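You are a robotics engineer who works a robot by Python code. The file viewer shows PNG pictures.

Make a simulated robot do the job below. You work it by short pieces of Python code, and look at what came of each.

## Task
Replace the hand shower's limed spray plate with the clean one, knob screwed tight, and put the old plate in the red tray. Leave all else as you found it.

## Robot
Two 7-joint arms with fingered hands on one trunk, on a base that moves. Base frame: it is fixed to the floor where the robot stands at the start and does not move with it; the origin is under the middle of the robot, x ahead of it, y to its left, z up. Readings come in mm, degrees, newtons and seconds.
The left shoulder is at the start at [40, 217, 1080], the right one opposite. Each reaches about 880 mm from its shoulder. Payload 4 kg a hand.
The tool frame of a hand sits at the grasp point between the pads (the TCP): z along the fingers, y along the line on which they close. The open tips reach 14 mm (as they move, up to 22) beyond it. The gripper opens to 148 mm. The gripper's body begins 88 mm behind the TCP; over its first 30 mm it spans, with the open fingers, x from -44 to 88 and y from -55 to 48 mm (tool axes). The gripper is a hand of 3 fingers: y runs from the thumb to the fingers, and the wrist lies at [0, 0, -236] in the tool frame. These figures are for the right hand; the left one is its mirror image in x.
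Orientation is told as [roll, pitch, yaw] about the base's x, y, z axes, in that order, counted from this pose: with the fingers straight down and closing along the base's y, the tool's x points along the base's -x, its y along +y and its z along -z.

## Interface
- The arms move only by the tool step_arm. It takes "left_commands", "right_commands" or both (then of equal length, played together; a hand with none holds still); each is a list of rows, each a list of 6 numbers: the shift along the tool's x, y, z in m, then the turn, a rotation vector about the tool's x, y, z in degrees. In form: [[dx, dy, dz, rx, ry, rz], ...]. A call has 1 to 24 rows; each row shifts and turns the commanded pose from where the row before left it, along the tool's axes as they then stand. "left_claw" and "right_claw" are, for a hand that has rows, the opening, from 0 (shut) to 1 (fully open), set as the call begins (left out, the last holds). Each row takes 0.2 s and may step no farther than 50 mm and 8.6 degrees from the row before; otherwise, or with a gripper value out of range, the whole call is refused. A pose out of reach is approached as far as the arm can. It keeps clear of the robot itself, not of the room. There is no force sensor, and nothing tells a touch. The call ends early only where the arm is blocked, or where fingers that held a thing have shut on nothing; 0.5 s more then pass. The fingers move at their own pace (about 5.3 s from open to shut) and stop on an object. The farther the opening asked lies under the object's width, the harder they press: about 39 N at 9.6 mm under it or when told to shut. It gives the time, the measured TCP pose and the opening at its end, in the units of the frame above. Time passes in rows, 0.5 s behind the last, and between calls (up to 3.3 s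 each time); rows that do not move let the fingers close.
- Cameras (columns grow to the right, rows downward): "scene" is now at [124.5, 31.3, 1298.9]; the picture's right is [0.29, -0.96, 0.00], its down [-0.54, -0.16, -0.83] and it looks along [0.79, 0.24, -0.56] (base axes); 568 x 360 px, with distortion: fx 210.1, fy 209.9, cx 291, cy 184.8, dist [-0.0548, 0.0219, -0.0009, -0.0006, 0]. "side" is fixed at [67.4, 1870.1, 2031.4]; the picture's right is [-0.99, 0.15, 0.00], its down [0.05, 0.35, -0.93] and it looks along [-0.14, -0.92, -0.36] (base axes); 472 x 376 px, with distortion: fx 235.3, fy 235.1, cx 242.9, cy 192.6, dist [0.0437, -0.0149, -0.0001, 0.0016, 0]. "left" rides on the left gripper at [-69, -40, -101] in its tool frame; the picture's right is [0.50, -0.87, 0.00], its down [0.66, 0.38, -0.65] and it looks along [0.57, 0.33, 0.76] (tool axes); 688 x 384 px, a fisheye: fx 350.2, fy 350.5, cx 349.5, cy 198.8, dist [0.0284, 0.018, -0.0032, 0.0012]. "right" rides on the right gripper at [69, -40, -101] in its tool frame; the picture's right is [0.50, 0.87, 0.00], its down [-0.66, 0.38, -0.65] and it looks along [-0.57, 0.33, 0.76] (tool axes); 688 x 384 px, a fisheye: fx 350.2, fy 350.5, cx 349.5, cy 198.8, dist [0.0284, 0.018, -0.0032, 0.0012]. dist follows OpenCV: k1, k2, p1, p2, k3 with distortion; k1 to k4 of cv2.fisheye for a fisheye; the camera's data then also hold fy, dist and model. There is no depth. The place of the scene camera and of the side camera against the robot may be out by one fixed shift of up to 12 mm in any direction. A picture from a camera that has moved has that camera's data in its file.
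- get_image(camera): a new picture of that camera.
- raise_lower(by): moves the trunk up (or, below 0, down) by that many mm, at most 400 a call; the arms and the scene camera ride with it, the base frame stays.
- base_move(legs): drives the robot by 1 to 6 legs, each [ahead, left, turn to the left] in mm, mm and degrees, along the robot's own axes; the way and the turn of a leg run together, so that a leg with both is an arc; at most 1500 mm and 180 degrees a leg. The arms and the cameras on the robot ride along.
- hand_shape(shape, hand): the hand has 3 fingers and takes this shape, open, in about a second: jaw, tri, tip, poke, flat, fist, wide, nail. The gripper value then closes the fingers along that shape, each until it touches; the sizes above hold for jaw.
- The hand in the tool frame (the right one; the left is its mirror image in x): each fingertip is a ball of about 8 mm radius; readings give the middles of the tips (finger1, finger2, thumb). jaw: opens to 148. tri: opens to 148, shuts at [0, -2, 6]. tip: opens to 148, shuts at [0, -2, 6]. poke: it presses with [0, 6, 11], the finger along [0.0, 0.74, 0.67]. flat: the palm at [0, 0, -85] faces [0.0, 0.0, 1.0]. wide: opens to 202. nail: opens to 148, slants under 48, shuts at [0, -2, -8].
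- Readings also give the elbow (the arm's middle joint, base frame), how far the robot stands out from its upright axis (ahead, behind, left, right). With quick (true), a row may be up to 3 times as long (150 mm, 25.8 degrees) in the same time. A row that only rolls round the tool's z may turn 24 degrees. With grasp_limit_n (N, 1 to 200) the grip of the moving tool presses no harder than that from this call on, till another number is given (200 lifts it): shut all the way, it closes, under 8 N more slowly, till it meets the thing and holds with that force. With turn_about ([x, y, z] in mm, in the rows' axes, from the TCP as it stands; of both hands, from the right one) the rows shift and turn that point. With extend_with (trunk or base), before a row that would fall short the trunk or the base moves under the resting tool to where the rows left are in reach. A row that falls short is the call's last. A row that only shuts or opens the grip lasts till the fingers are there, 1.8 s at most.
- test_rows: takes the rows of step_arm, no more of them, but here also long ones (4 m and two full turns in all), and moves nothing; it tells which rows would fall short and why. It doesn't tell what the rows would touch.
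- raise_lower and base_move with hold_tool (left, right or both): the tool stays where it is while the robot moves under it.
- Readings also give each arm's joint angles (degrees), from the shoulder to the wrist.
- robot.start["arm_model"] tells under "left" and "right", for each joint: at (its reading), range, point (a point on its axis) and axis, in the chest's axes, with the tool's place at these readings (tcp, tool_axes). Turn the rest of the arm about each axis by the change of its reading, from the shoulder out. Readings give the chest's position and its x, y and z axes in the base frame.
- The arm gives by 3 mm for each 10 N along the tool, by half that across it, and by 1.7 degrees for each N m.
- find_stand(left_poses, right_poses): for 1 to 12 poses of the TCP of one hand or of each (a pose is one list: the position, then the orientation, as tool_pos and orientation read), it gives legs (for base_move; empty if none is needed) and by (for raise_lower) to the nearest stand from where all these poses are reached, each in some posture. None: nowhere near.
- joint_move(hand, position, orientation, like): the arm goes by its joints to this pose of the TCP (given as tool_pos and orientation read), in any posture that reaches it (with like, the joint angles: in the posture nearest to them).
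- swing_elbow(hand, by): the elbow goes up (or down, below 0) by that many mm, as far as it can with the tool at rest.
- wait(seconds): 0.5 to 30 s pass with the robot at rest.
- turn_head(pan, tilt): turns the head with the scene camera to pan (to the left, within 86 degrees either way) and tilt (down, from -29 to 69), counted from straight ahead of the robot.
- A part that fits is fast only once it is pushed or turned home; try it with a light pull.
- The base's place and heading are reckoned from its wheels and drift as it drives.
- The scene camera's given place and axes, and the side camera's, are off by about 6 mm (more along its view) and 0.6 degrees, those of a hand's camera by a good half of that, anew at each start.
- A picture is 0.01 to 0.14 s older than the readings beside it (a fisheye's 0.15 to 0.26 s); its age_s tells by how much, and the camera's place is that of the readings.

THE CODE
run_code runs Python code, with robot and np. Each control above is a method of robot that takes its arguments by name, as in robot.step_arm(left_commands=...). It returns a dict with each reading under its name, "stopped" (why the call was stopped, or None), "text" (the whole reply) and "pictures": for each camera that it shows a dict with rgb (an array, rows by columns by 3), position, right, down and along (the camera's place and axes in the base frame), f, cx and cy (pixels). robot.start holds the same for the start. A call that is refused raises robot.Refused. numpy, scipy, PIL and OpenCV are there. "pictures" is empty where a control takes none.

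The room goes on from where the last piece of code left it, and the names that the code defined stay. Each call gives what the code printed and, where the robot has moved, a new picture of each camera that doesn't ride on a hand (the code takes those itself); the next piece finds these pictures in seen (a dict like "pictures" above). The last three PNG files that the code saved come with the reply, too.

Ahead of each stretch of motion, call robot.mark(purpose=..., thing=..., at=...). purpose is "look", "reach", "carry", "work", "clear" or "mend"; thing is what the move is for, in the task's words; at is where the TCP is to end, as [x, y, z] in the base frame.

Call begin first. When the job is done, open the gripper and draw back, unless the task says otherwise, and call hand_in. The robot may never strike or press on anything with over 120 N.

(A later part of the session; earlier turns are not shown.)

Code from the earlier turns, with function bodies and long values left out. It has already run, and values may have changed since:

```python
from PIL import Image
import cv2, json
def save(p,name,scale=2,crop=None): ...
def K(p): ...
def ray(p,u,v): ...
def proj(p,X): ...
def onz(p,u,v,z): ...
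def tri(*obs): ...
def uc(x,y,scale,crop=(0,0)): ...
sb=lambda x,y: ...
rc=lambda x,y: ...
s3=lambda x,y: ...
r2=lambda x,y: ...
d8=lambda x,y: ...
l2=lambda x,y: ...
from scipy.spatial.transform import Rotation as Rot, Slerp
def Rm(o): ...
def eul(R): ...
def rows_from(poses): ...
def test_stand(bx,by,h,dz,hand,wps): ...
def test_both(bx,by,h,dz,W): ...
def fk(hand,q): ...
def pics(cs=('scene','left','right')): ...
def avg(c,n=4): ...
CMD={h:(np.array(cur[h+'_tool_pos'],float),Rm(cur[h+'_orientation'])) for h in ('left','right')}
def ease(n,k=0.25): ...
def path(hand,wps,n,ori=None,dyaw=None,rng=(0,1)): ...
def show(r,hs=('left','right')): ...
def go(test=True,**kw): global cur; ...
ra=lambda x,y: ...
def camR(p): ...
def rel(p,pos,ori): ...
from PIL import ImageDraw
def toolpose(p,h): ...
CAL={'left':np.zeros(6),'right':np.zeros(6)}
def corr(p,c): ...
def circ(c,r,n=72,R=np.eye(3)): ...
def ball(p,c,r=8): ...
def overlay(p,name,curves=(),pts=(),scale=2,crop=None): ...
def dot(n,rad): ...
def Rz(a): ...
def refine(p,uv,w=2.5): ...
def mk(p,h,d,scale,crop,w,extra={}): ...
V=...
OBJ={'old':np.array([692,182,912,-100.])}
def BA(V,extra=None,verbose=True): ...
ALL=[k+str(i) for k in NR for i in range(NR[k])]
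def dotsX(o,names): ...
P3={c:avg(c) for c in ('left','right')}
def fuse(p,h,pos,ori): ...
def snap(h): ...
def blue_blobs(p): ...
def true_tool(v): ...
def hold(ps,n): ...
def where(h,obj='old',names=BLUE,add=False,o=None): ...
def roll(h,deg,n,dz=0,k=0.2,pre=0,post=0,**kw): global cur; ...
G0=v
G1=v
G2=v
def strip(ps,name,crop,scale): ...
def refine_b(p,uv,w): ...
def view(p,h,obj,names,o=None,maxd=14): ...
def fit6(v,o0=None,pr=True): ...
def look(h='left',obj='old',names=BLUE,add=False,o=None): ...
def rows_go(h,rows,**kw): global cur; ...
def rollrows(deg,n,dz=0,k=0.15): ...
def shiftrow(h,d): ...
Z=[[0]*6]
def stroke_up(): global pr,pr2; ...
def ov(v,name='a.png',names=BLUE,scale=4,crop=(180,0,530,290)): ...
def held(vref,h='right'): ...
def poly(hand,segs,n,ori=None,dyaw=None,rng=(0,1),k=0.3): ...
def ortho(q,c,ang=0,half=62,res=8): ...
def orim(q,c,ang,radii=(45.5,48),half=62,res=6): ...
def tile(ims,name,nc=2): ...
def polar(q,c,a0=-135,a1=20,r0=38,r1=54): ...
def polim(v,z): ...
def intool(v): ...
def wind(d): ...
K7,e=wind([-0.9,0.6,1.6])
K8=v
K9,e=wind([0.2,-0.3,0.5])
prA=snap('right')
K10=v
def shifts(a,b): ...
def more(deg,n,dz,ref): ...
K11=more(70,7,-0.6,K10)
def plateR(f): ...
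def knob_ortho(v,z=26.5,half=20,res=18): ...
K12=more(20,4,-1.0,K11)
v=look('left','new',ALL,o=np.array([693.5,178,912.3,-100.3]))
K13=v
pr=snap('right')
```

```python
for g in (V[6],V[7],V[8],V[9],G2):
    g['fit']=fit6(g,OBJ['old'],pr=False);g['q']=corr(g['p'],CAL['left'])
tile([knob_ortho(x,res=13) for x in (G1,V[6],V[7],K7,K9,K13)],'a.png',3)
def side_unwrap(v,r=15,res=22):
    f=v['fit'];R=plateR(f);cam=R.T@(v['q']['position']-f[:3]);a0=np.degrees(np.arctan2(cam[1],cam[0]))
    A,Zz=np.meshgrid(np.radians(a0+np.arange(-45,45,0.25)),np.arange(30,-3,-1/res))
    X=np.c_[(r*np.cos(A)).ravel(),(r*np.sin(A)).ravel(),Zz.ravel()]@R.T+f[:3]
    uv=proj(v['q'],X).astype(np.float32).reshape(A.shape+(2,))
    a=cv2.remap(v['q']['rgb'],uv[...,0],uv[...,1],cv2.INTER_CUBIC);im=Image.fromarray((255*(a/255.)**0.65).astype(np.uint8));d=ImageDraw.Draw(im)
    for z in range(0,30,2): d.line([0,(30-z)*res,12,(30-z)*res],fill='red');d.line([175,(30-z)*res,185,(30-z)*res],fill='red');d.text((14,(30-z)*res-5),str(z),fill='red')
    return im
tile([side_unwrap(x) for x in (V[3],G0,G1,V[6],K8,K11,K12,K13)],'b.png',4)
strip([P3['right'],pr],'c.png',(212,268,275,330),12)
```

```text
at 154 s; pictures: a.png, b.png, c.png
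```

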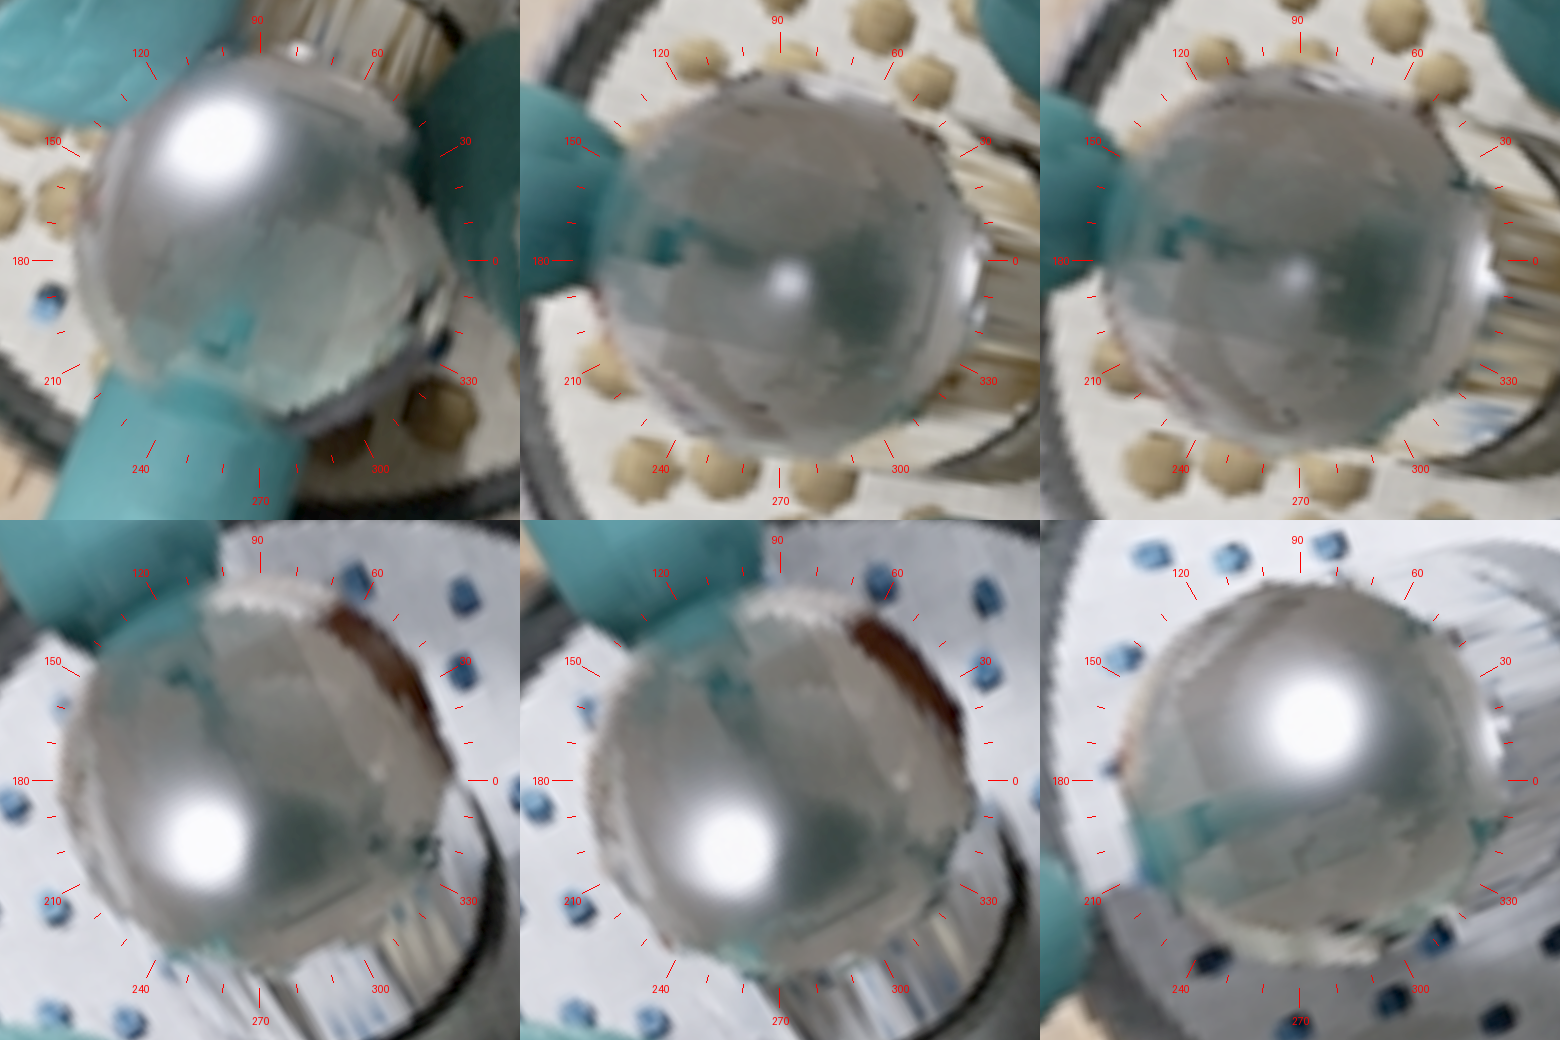

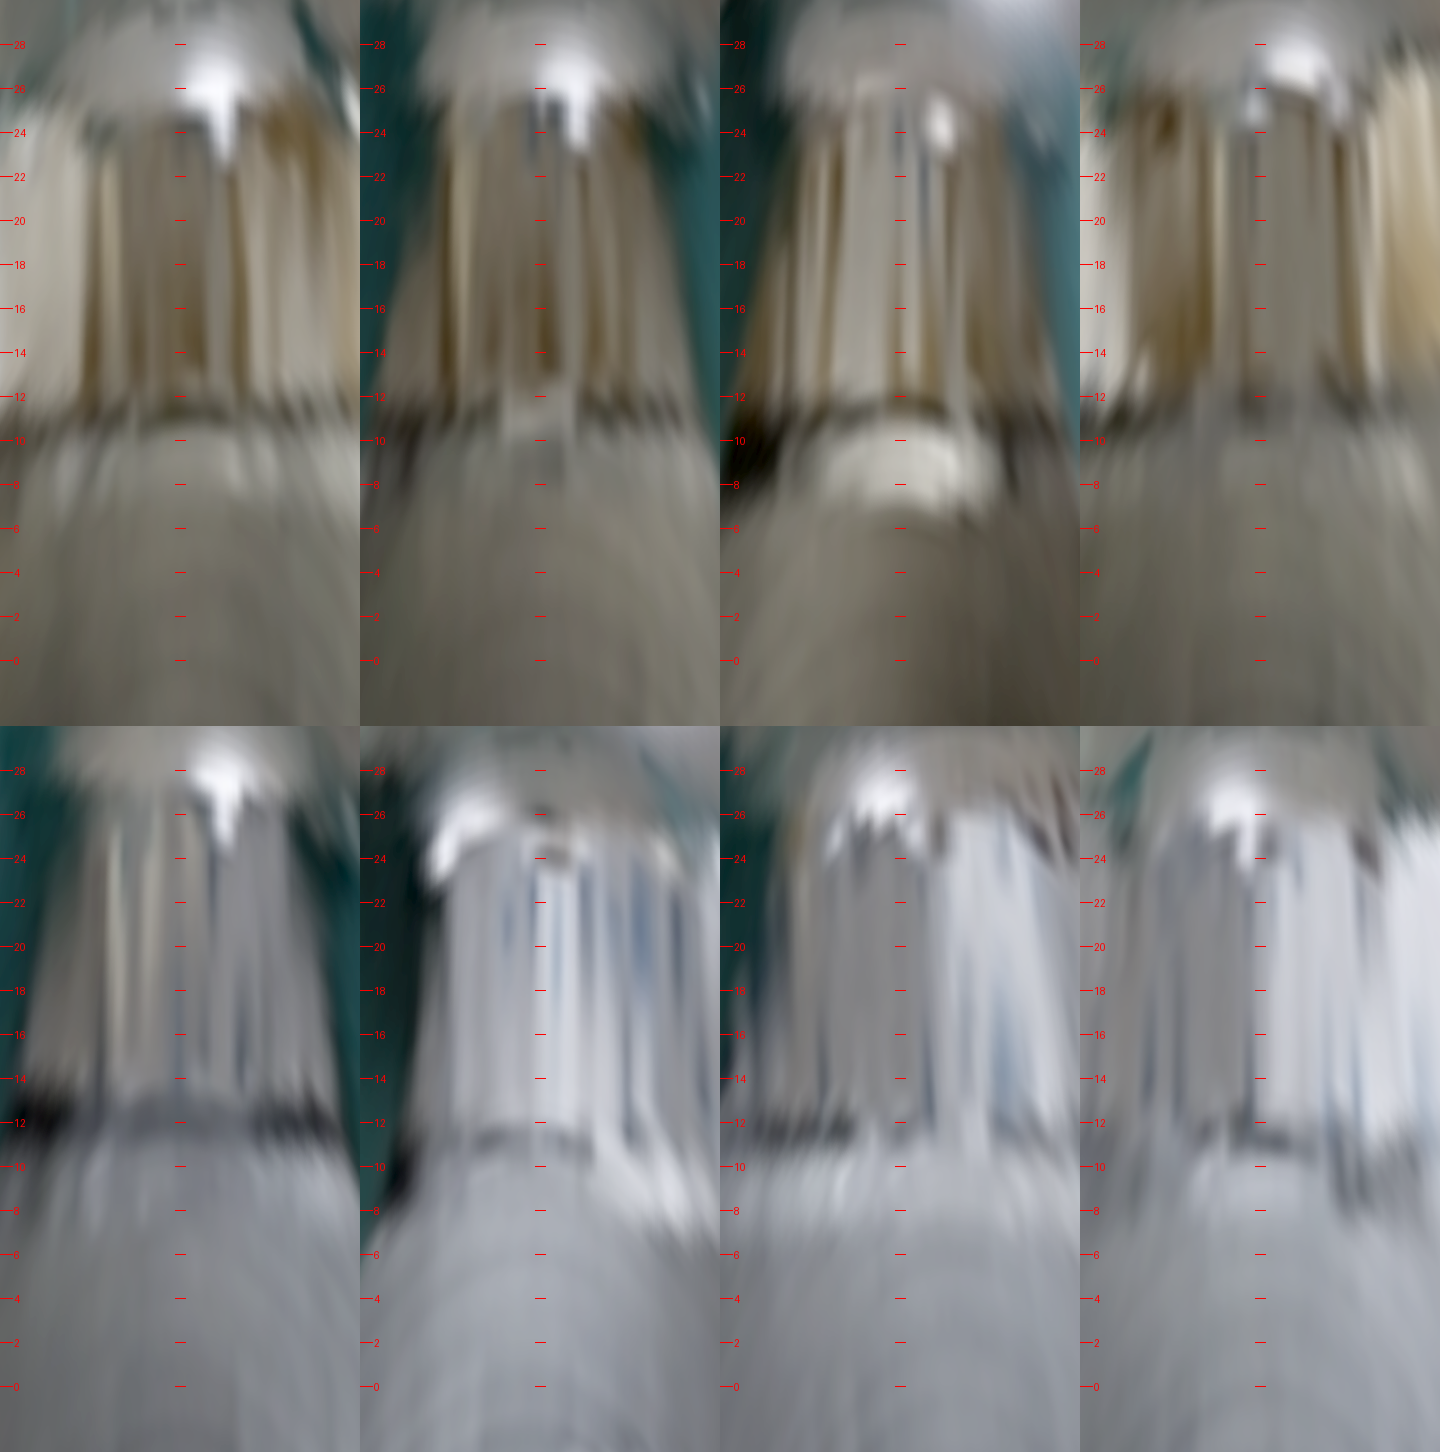

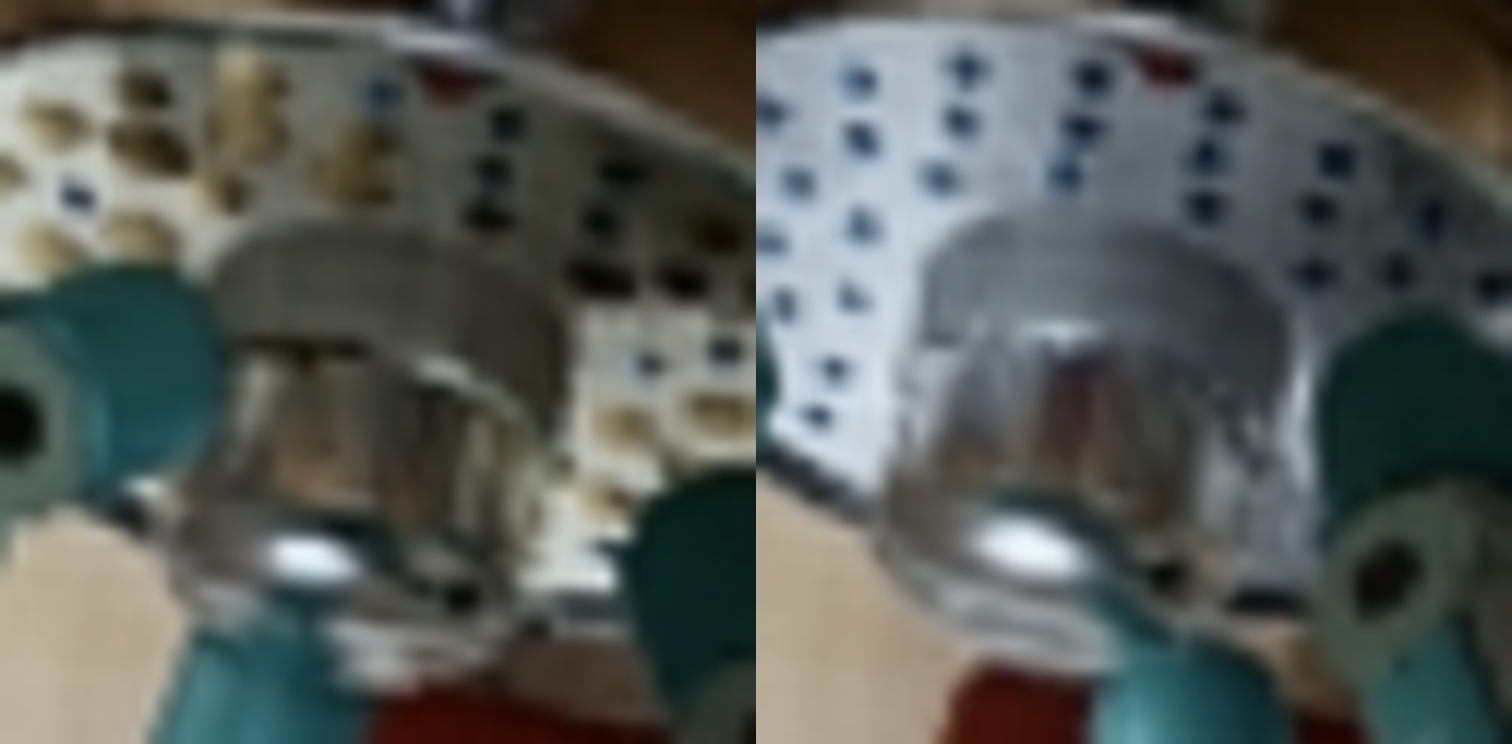

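```python
robot.mark(purpose='clear',thing='hand shower',at=[570,470,1080])
p0=CMD['left'][0]
r=go(left=poly('left',[[p0+[0,0,25]],[p0+[0,0,110],(570,470,1080)]],14,[0,0,-10],rng=(0.1,1)),right=path('right',[(570,-140,1080)],14,[0,0,50]),left_claw=1.0,right_claw=1.0)
s=avg('scene');save(s,'a.png',3);save(s,'b.png',7,(160,100,385,225))
```

```text
t 157.1 stopped None chest [172.2, 184.2, 1157.1]
left [565.6, 472.3, 1077.9] [0.1, 0.2, -10.3] cmd [ 570.  470. 1080.] [  0.   0. -10.] open 147.2 [[-71.5, 41.0, 6.2], [71.0, 41.2, 4.3], [-0.1, -82.1, 5.6]] q [123.0, 44.4, -105.7, 109.6, -101.1, 109.6, -83.1]
right [569.6, -140.7, 1081.1] [0.1, -0.1, 49.8] cmd [ 570. -140. 1080.] [ 0.  0. 50.] open 145.7 [[70.9, 40.2, 4.3], [-70.7, 41.2, 5.8], [-0.3, -82.2, 6.3]] q [121.7, 75.3, -93.9, 120.8, -122.1, 139.0, 45.1]
at 157 s; pictures: scene, side, a.png, b.png
```

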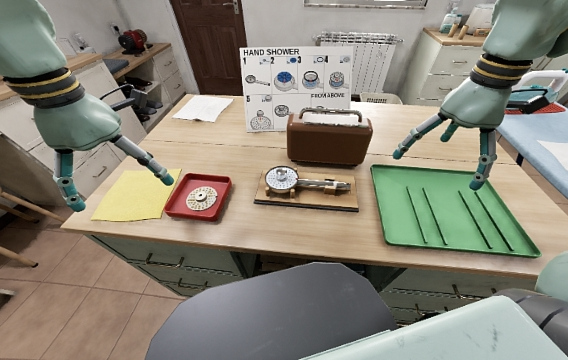

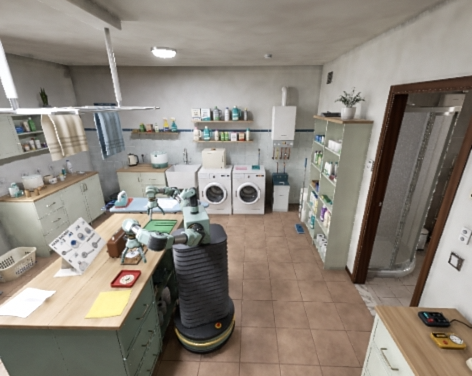

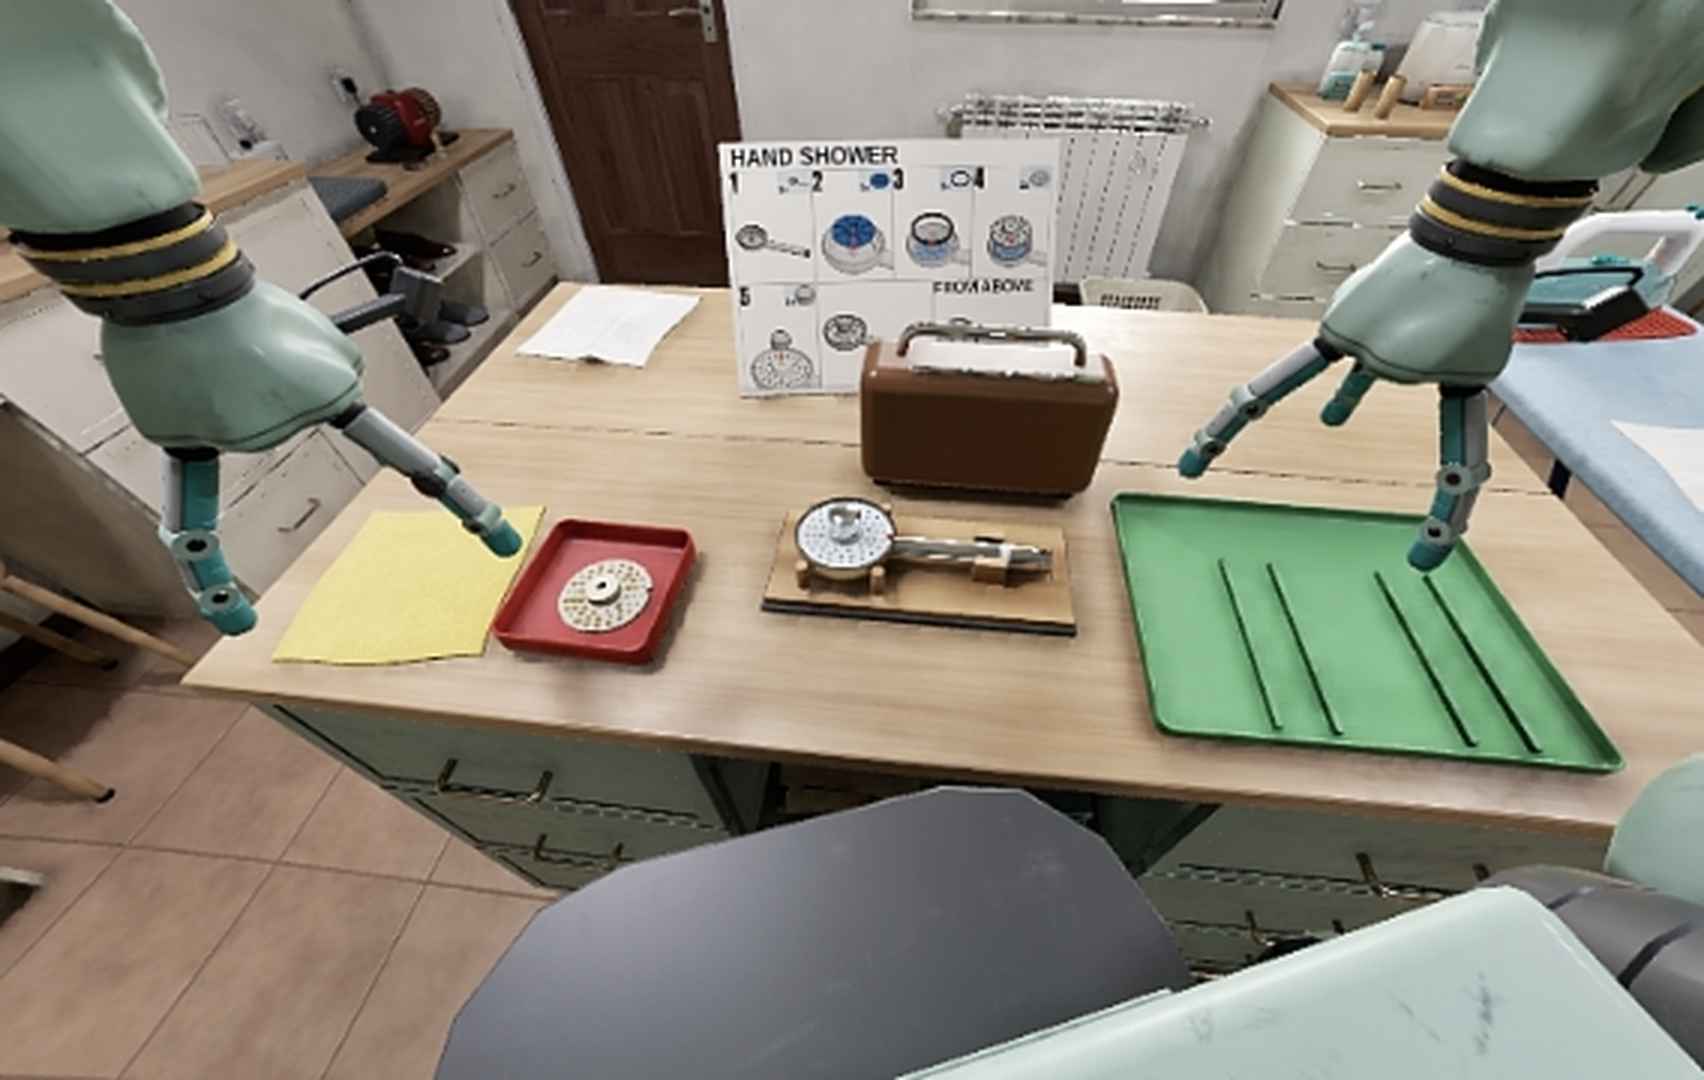

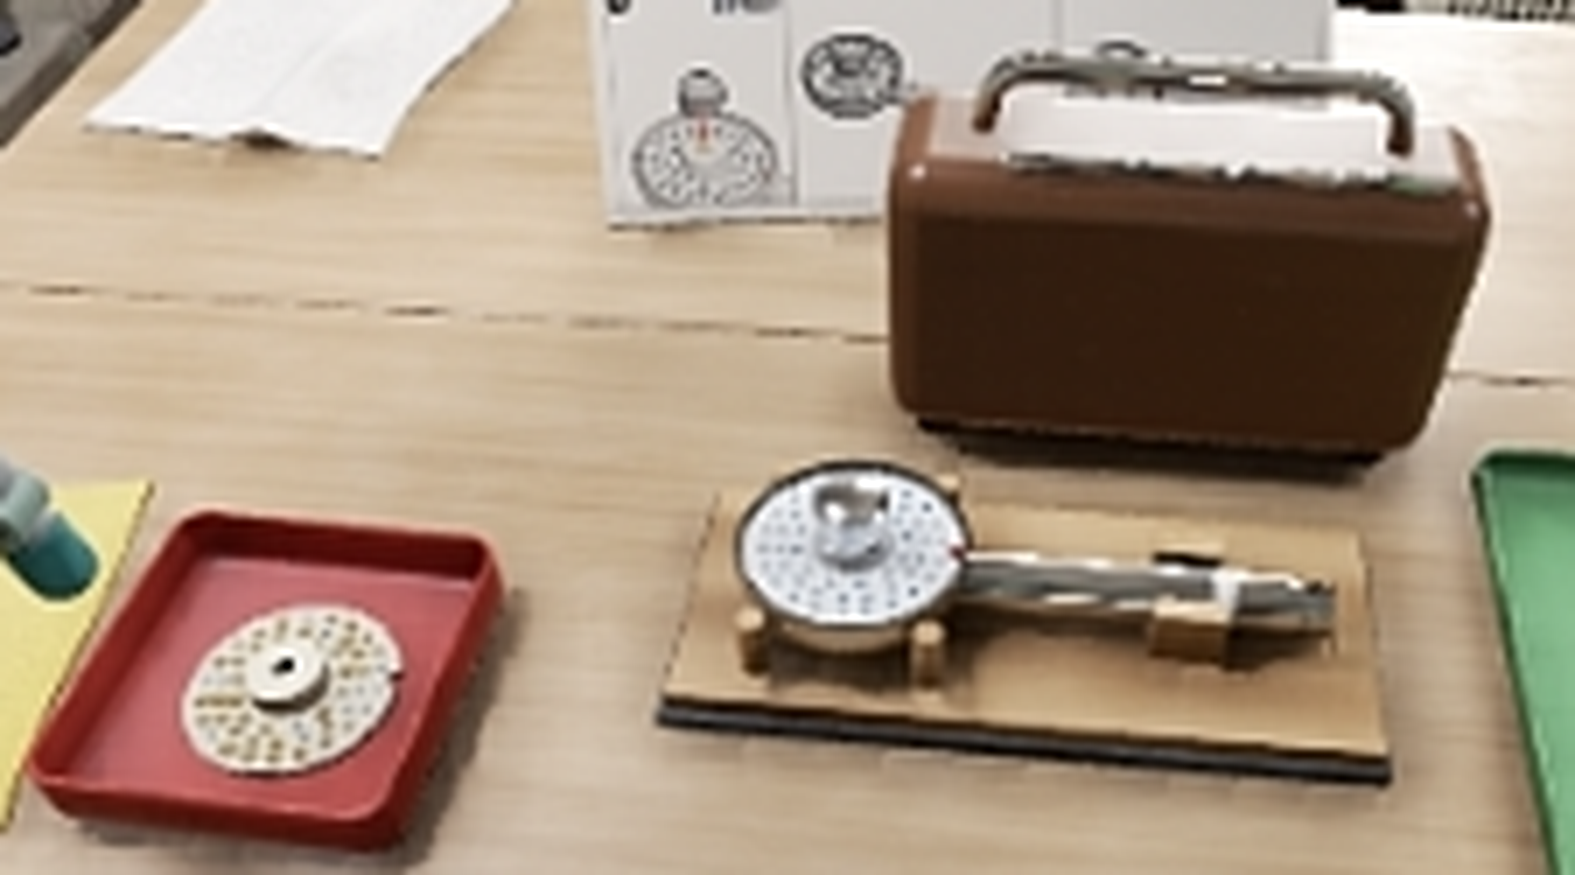

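Request:
hand_in()

```text
Handed in.
```

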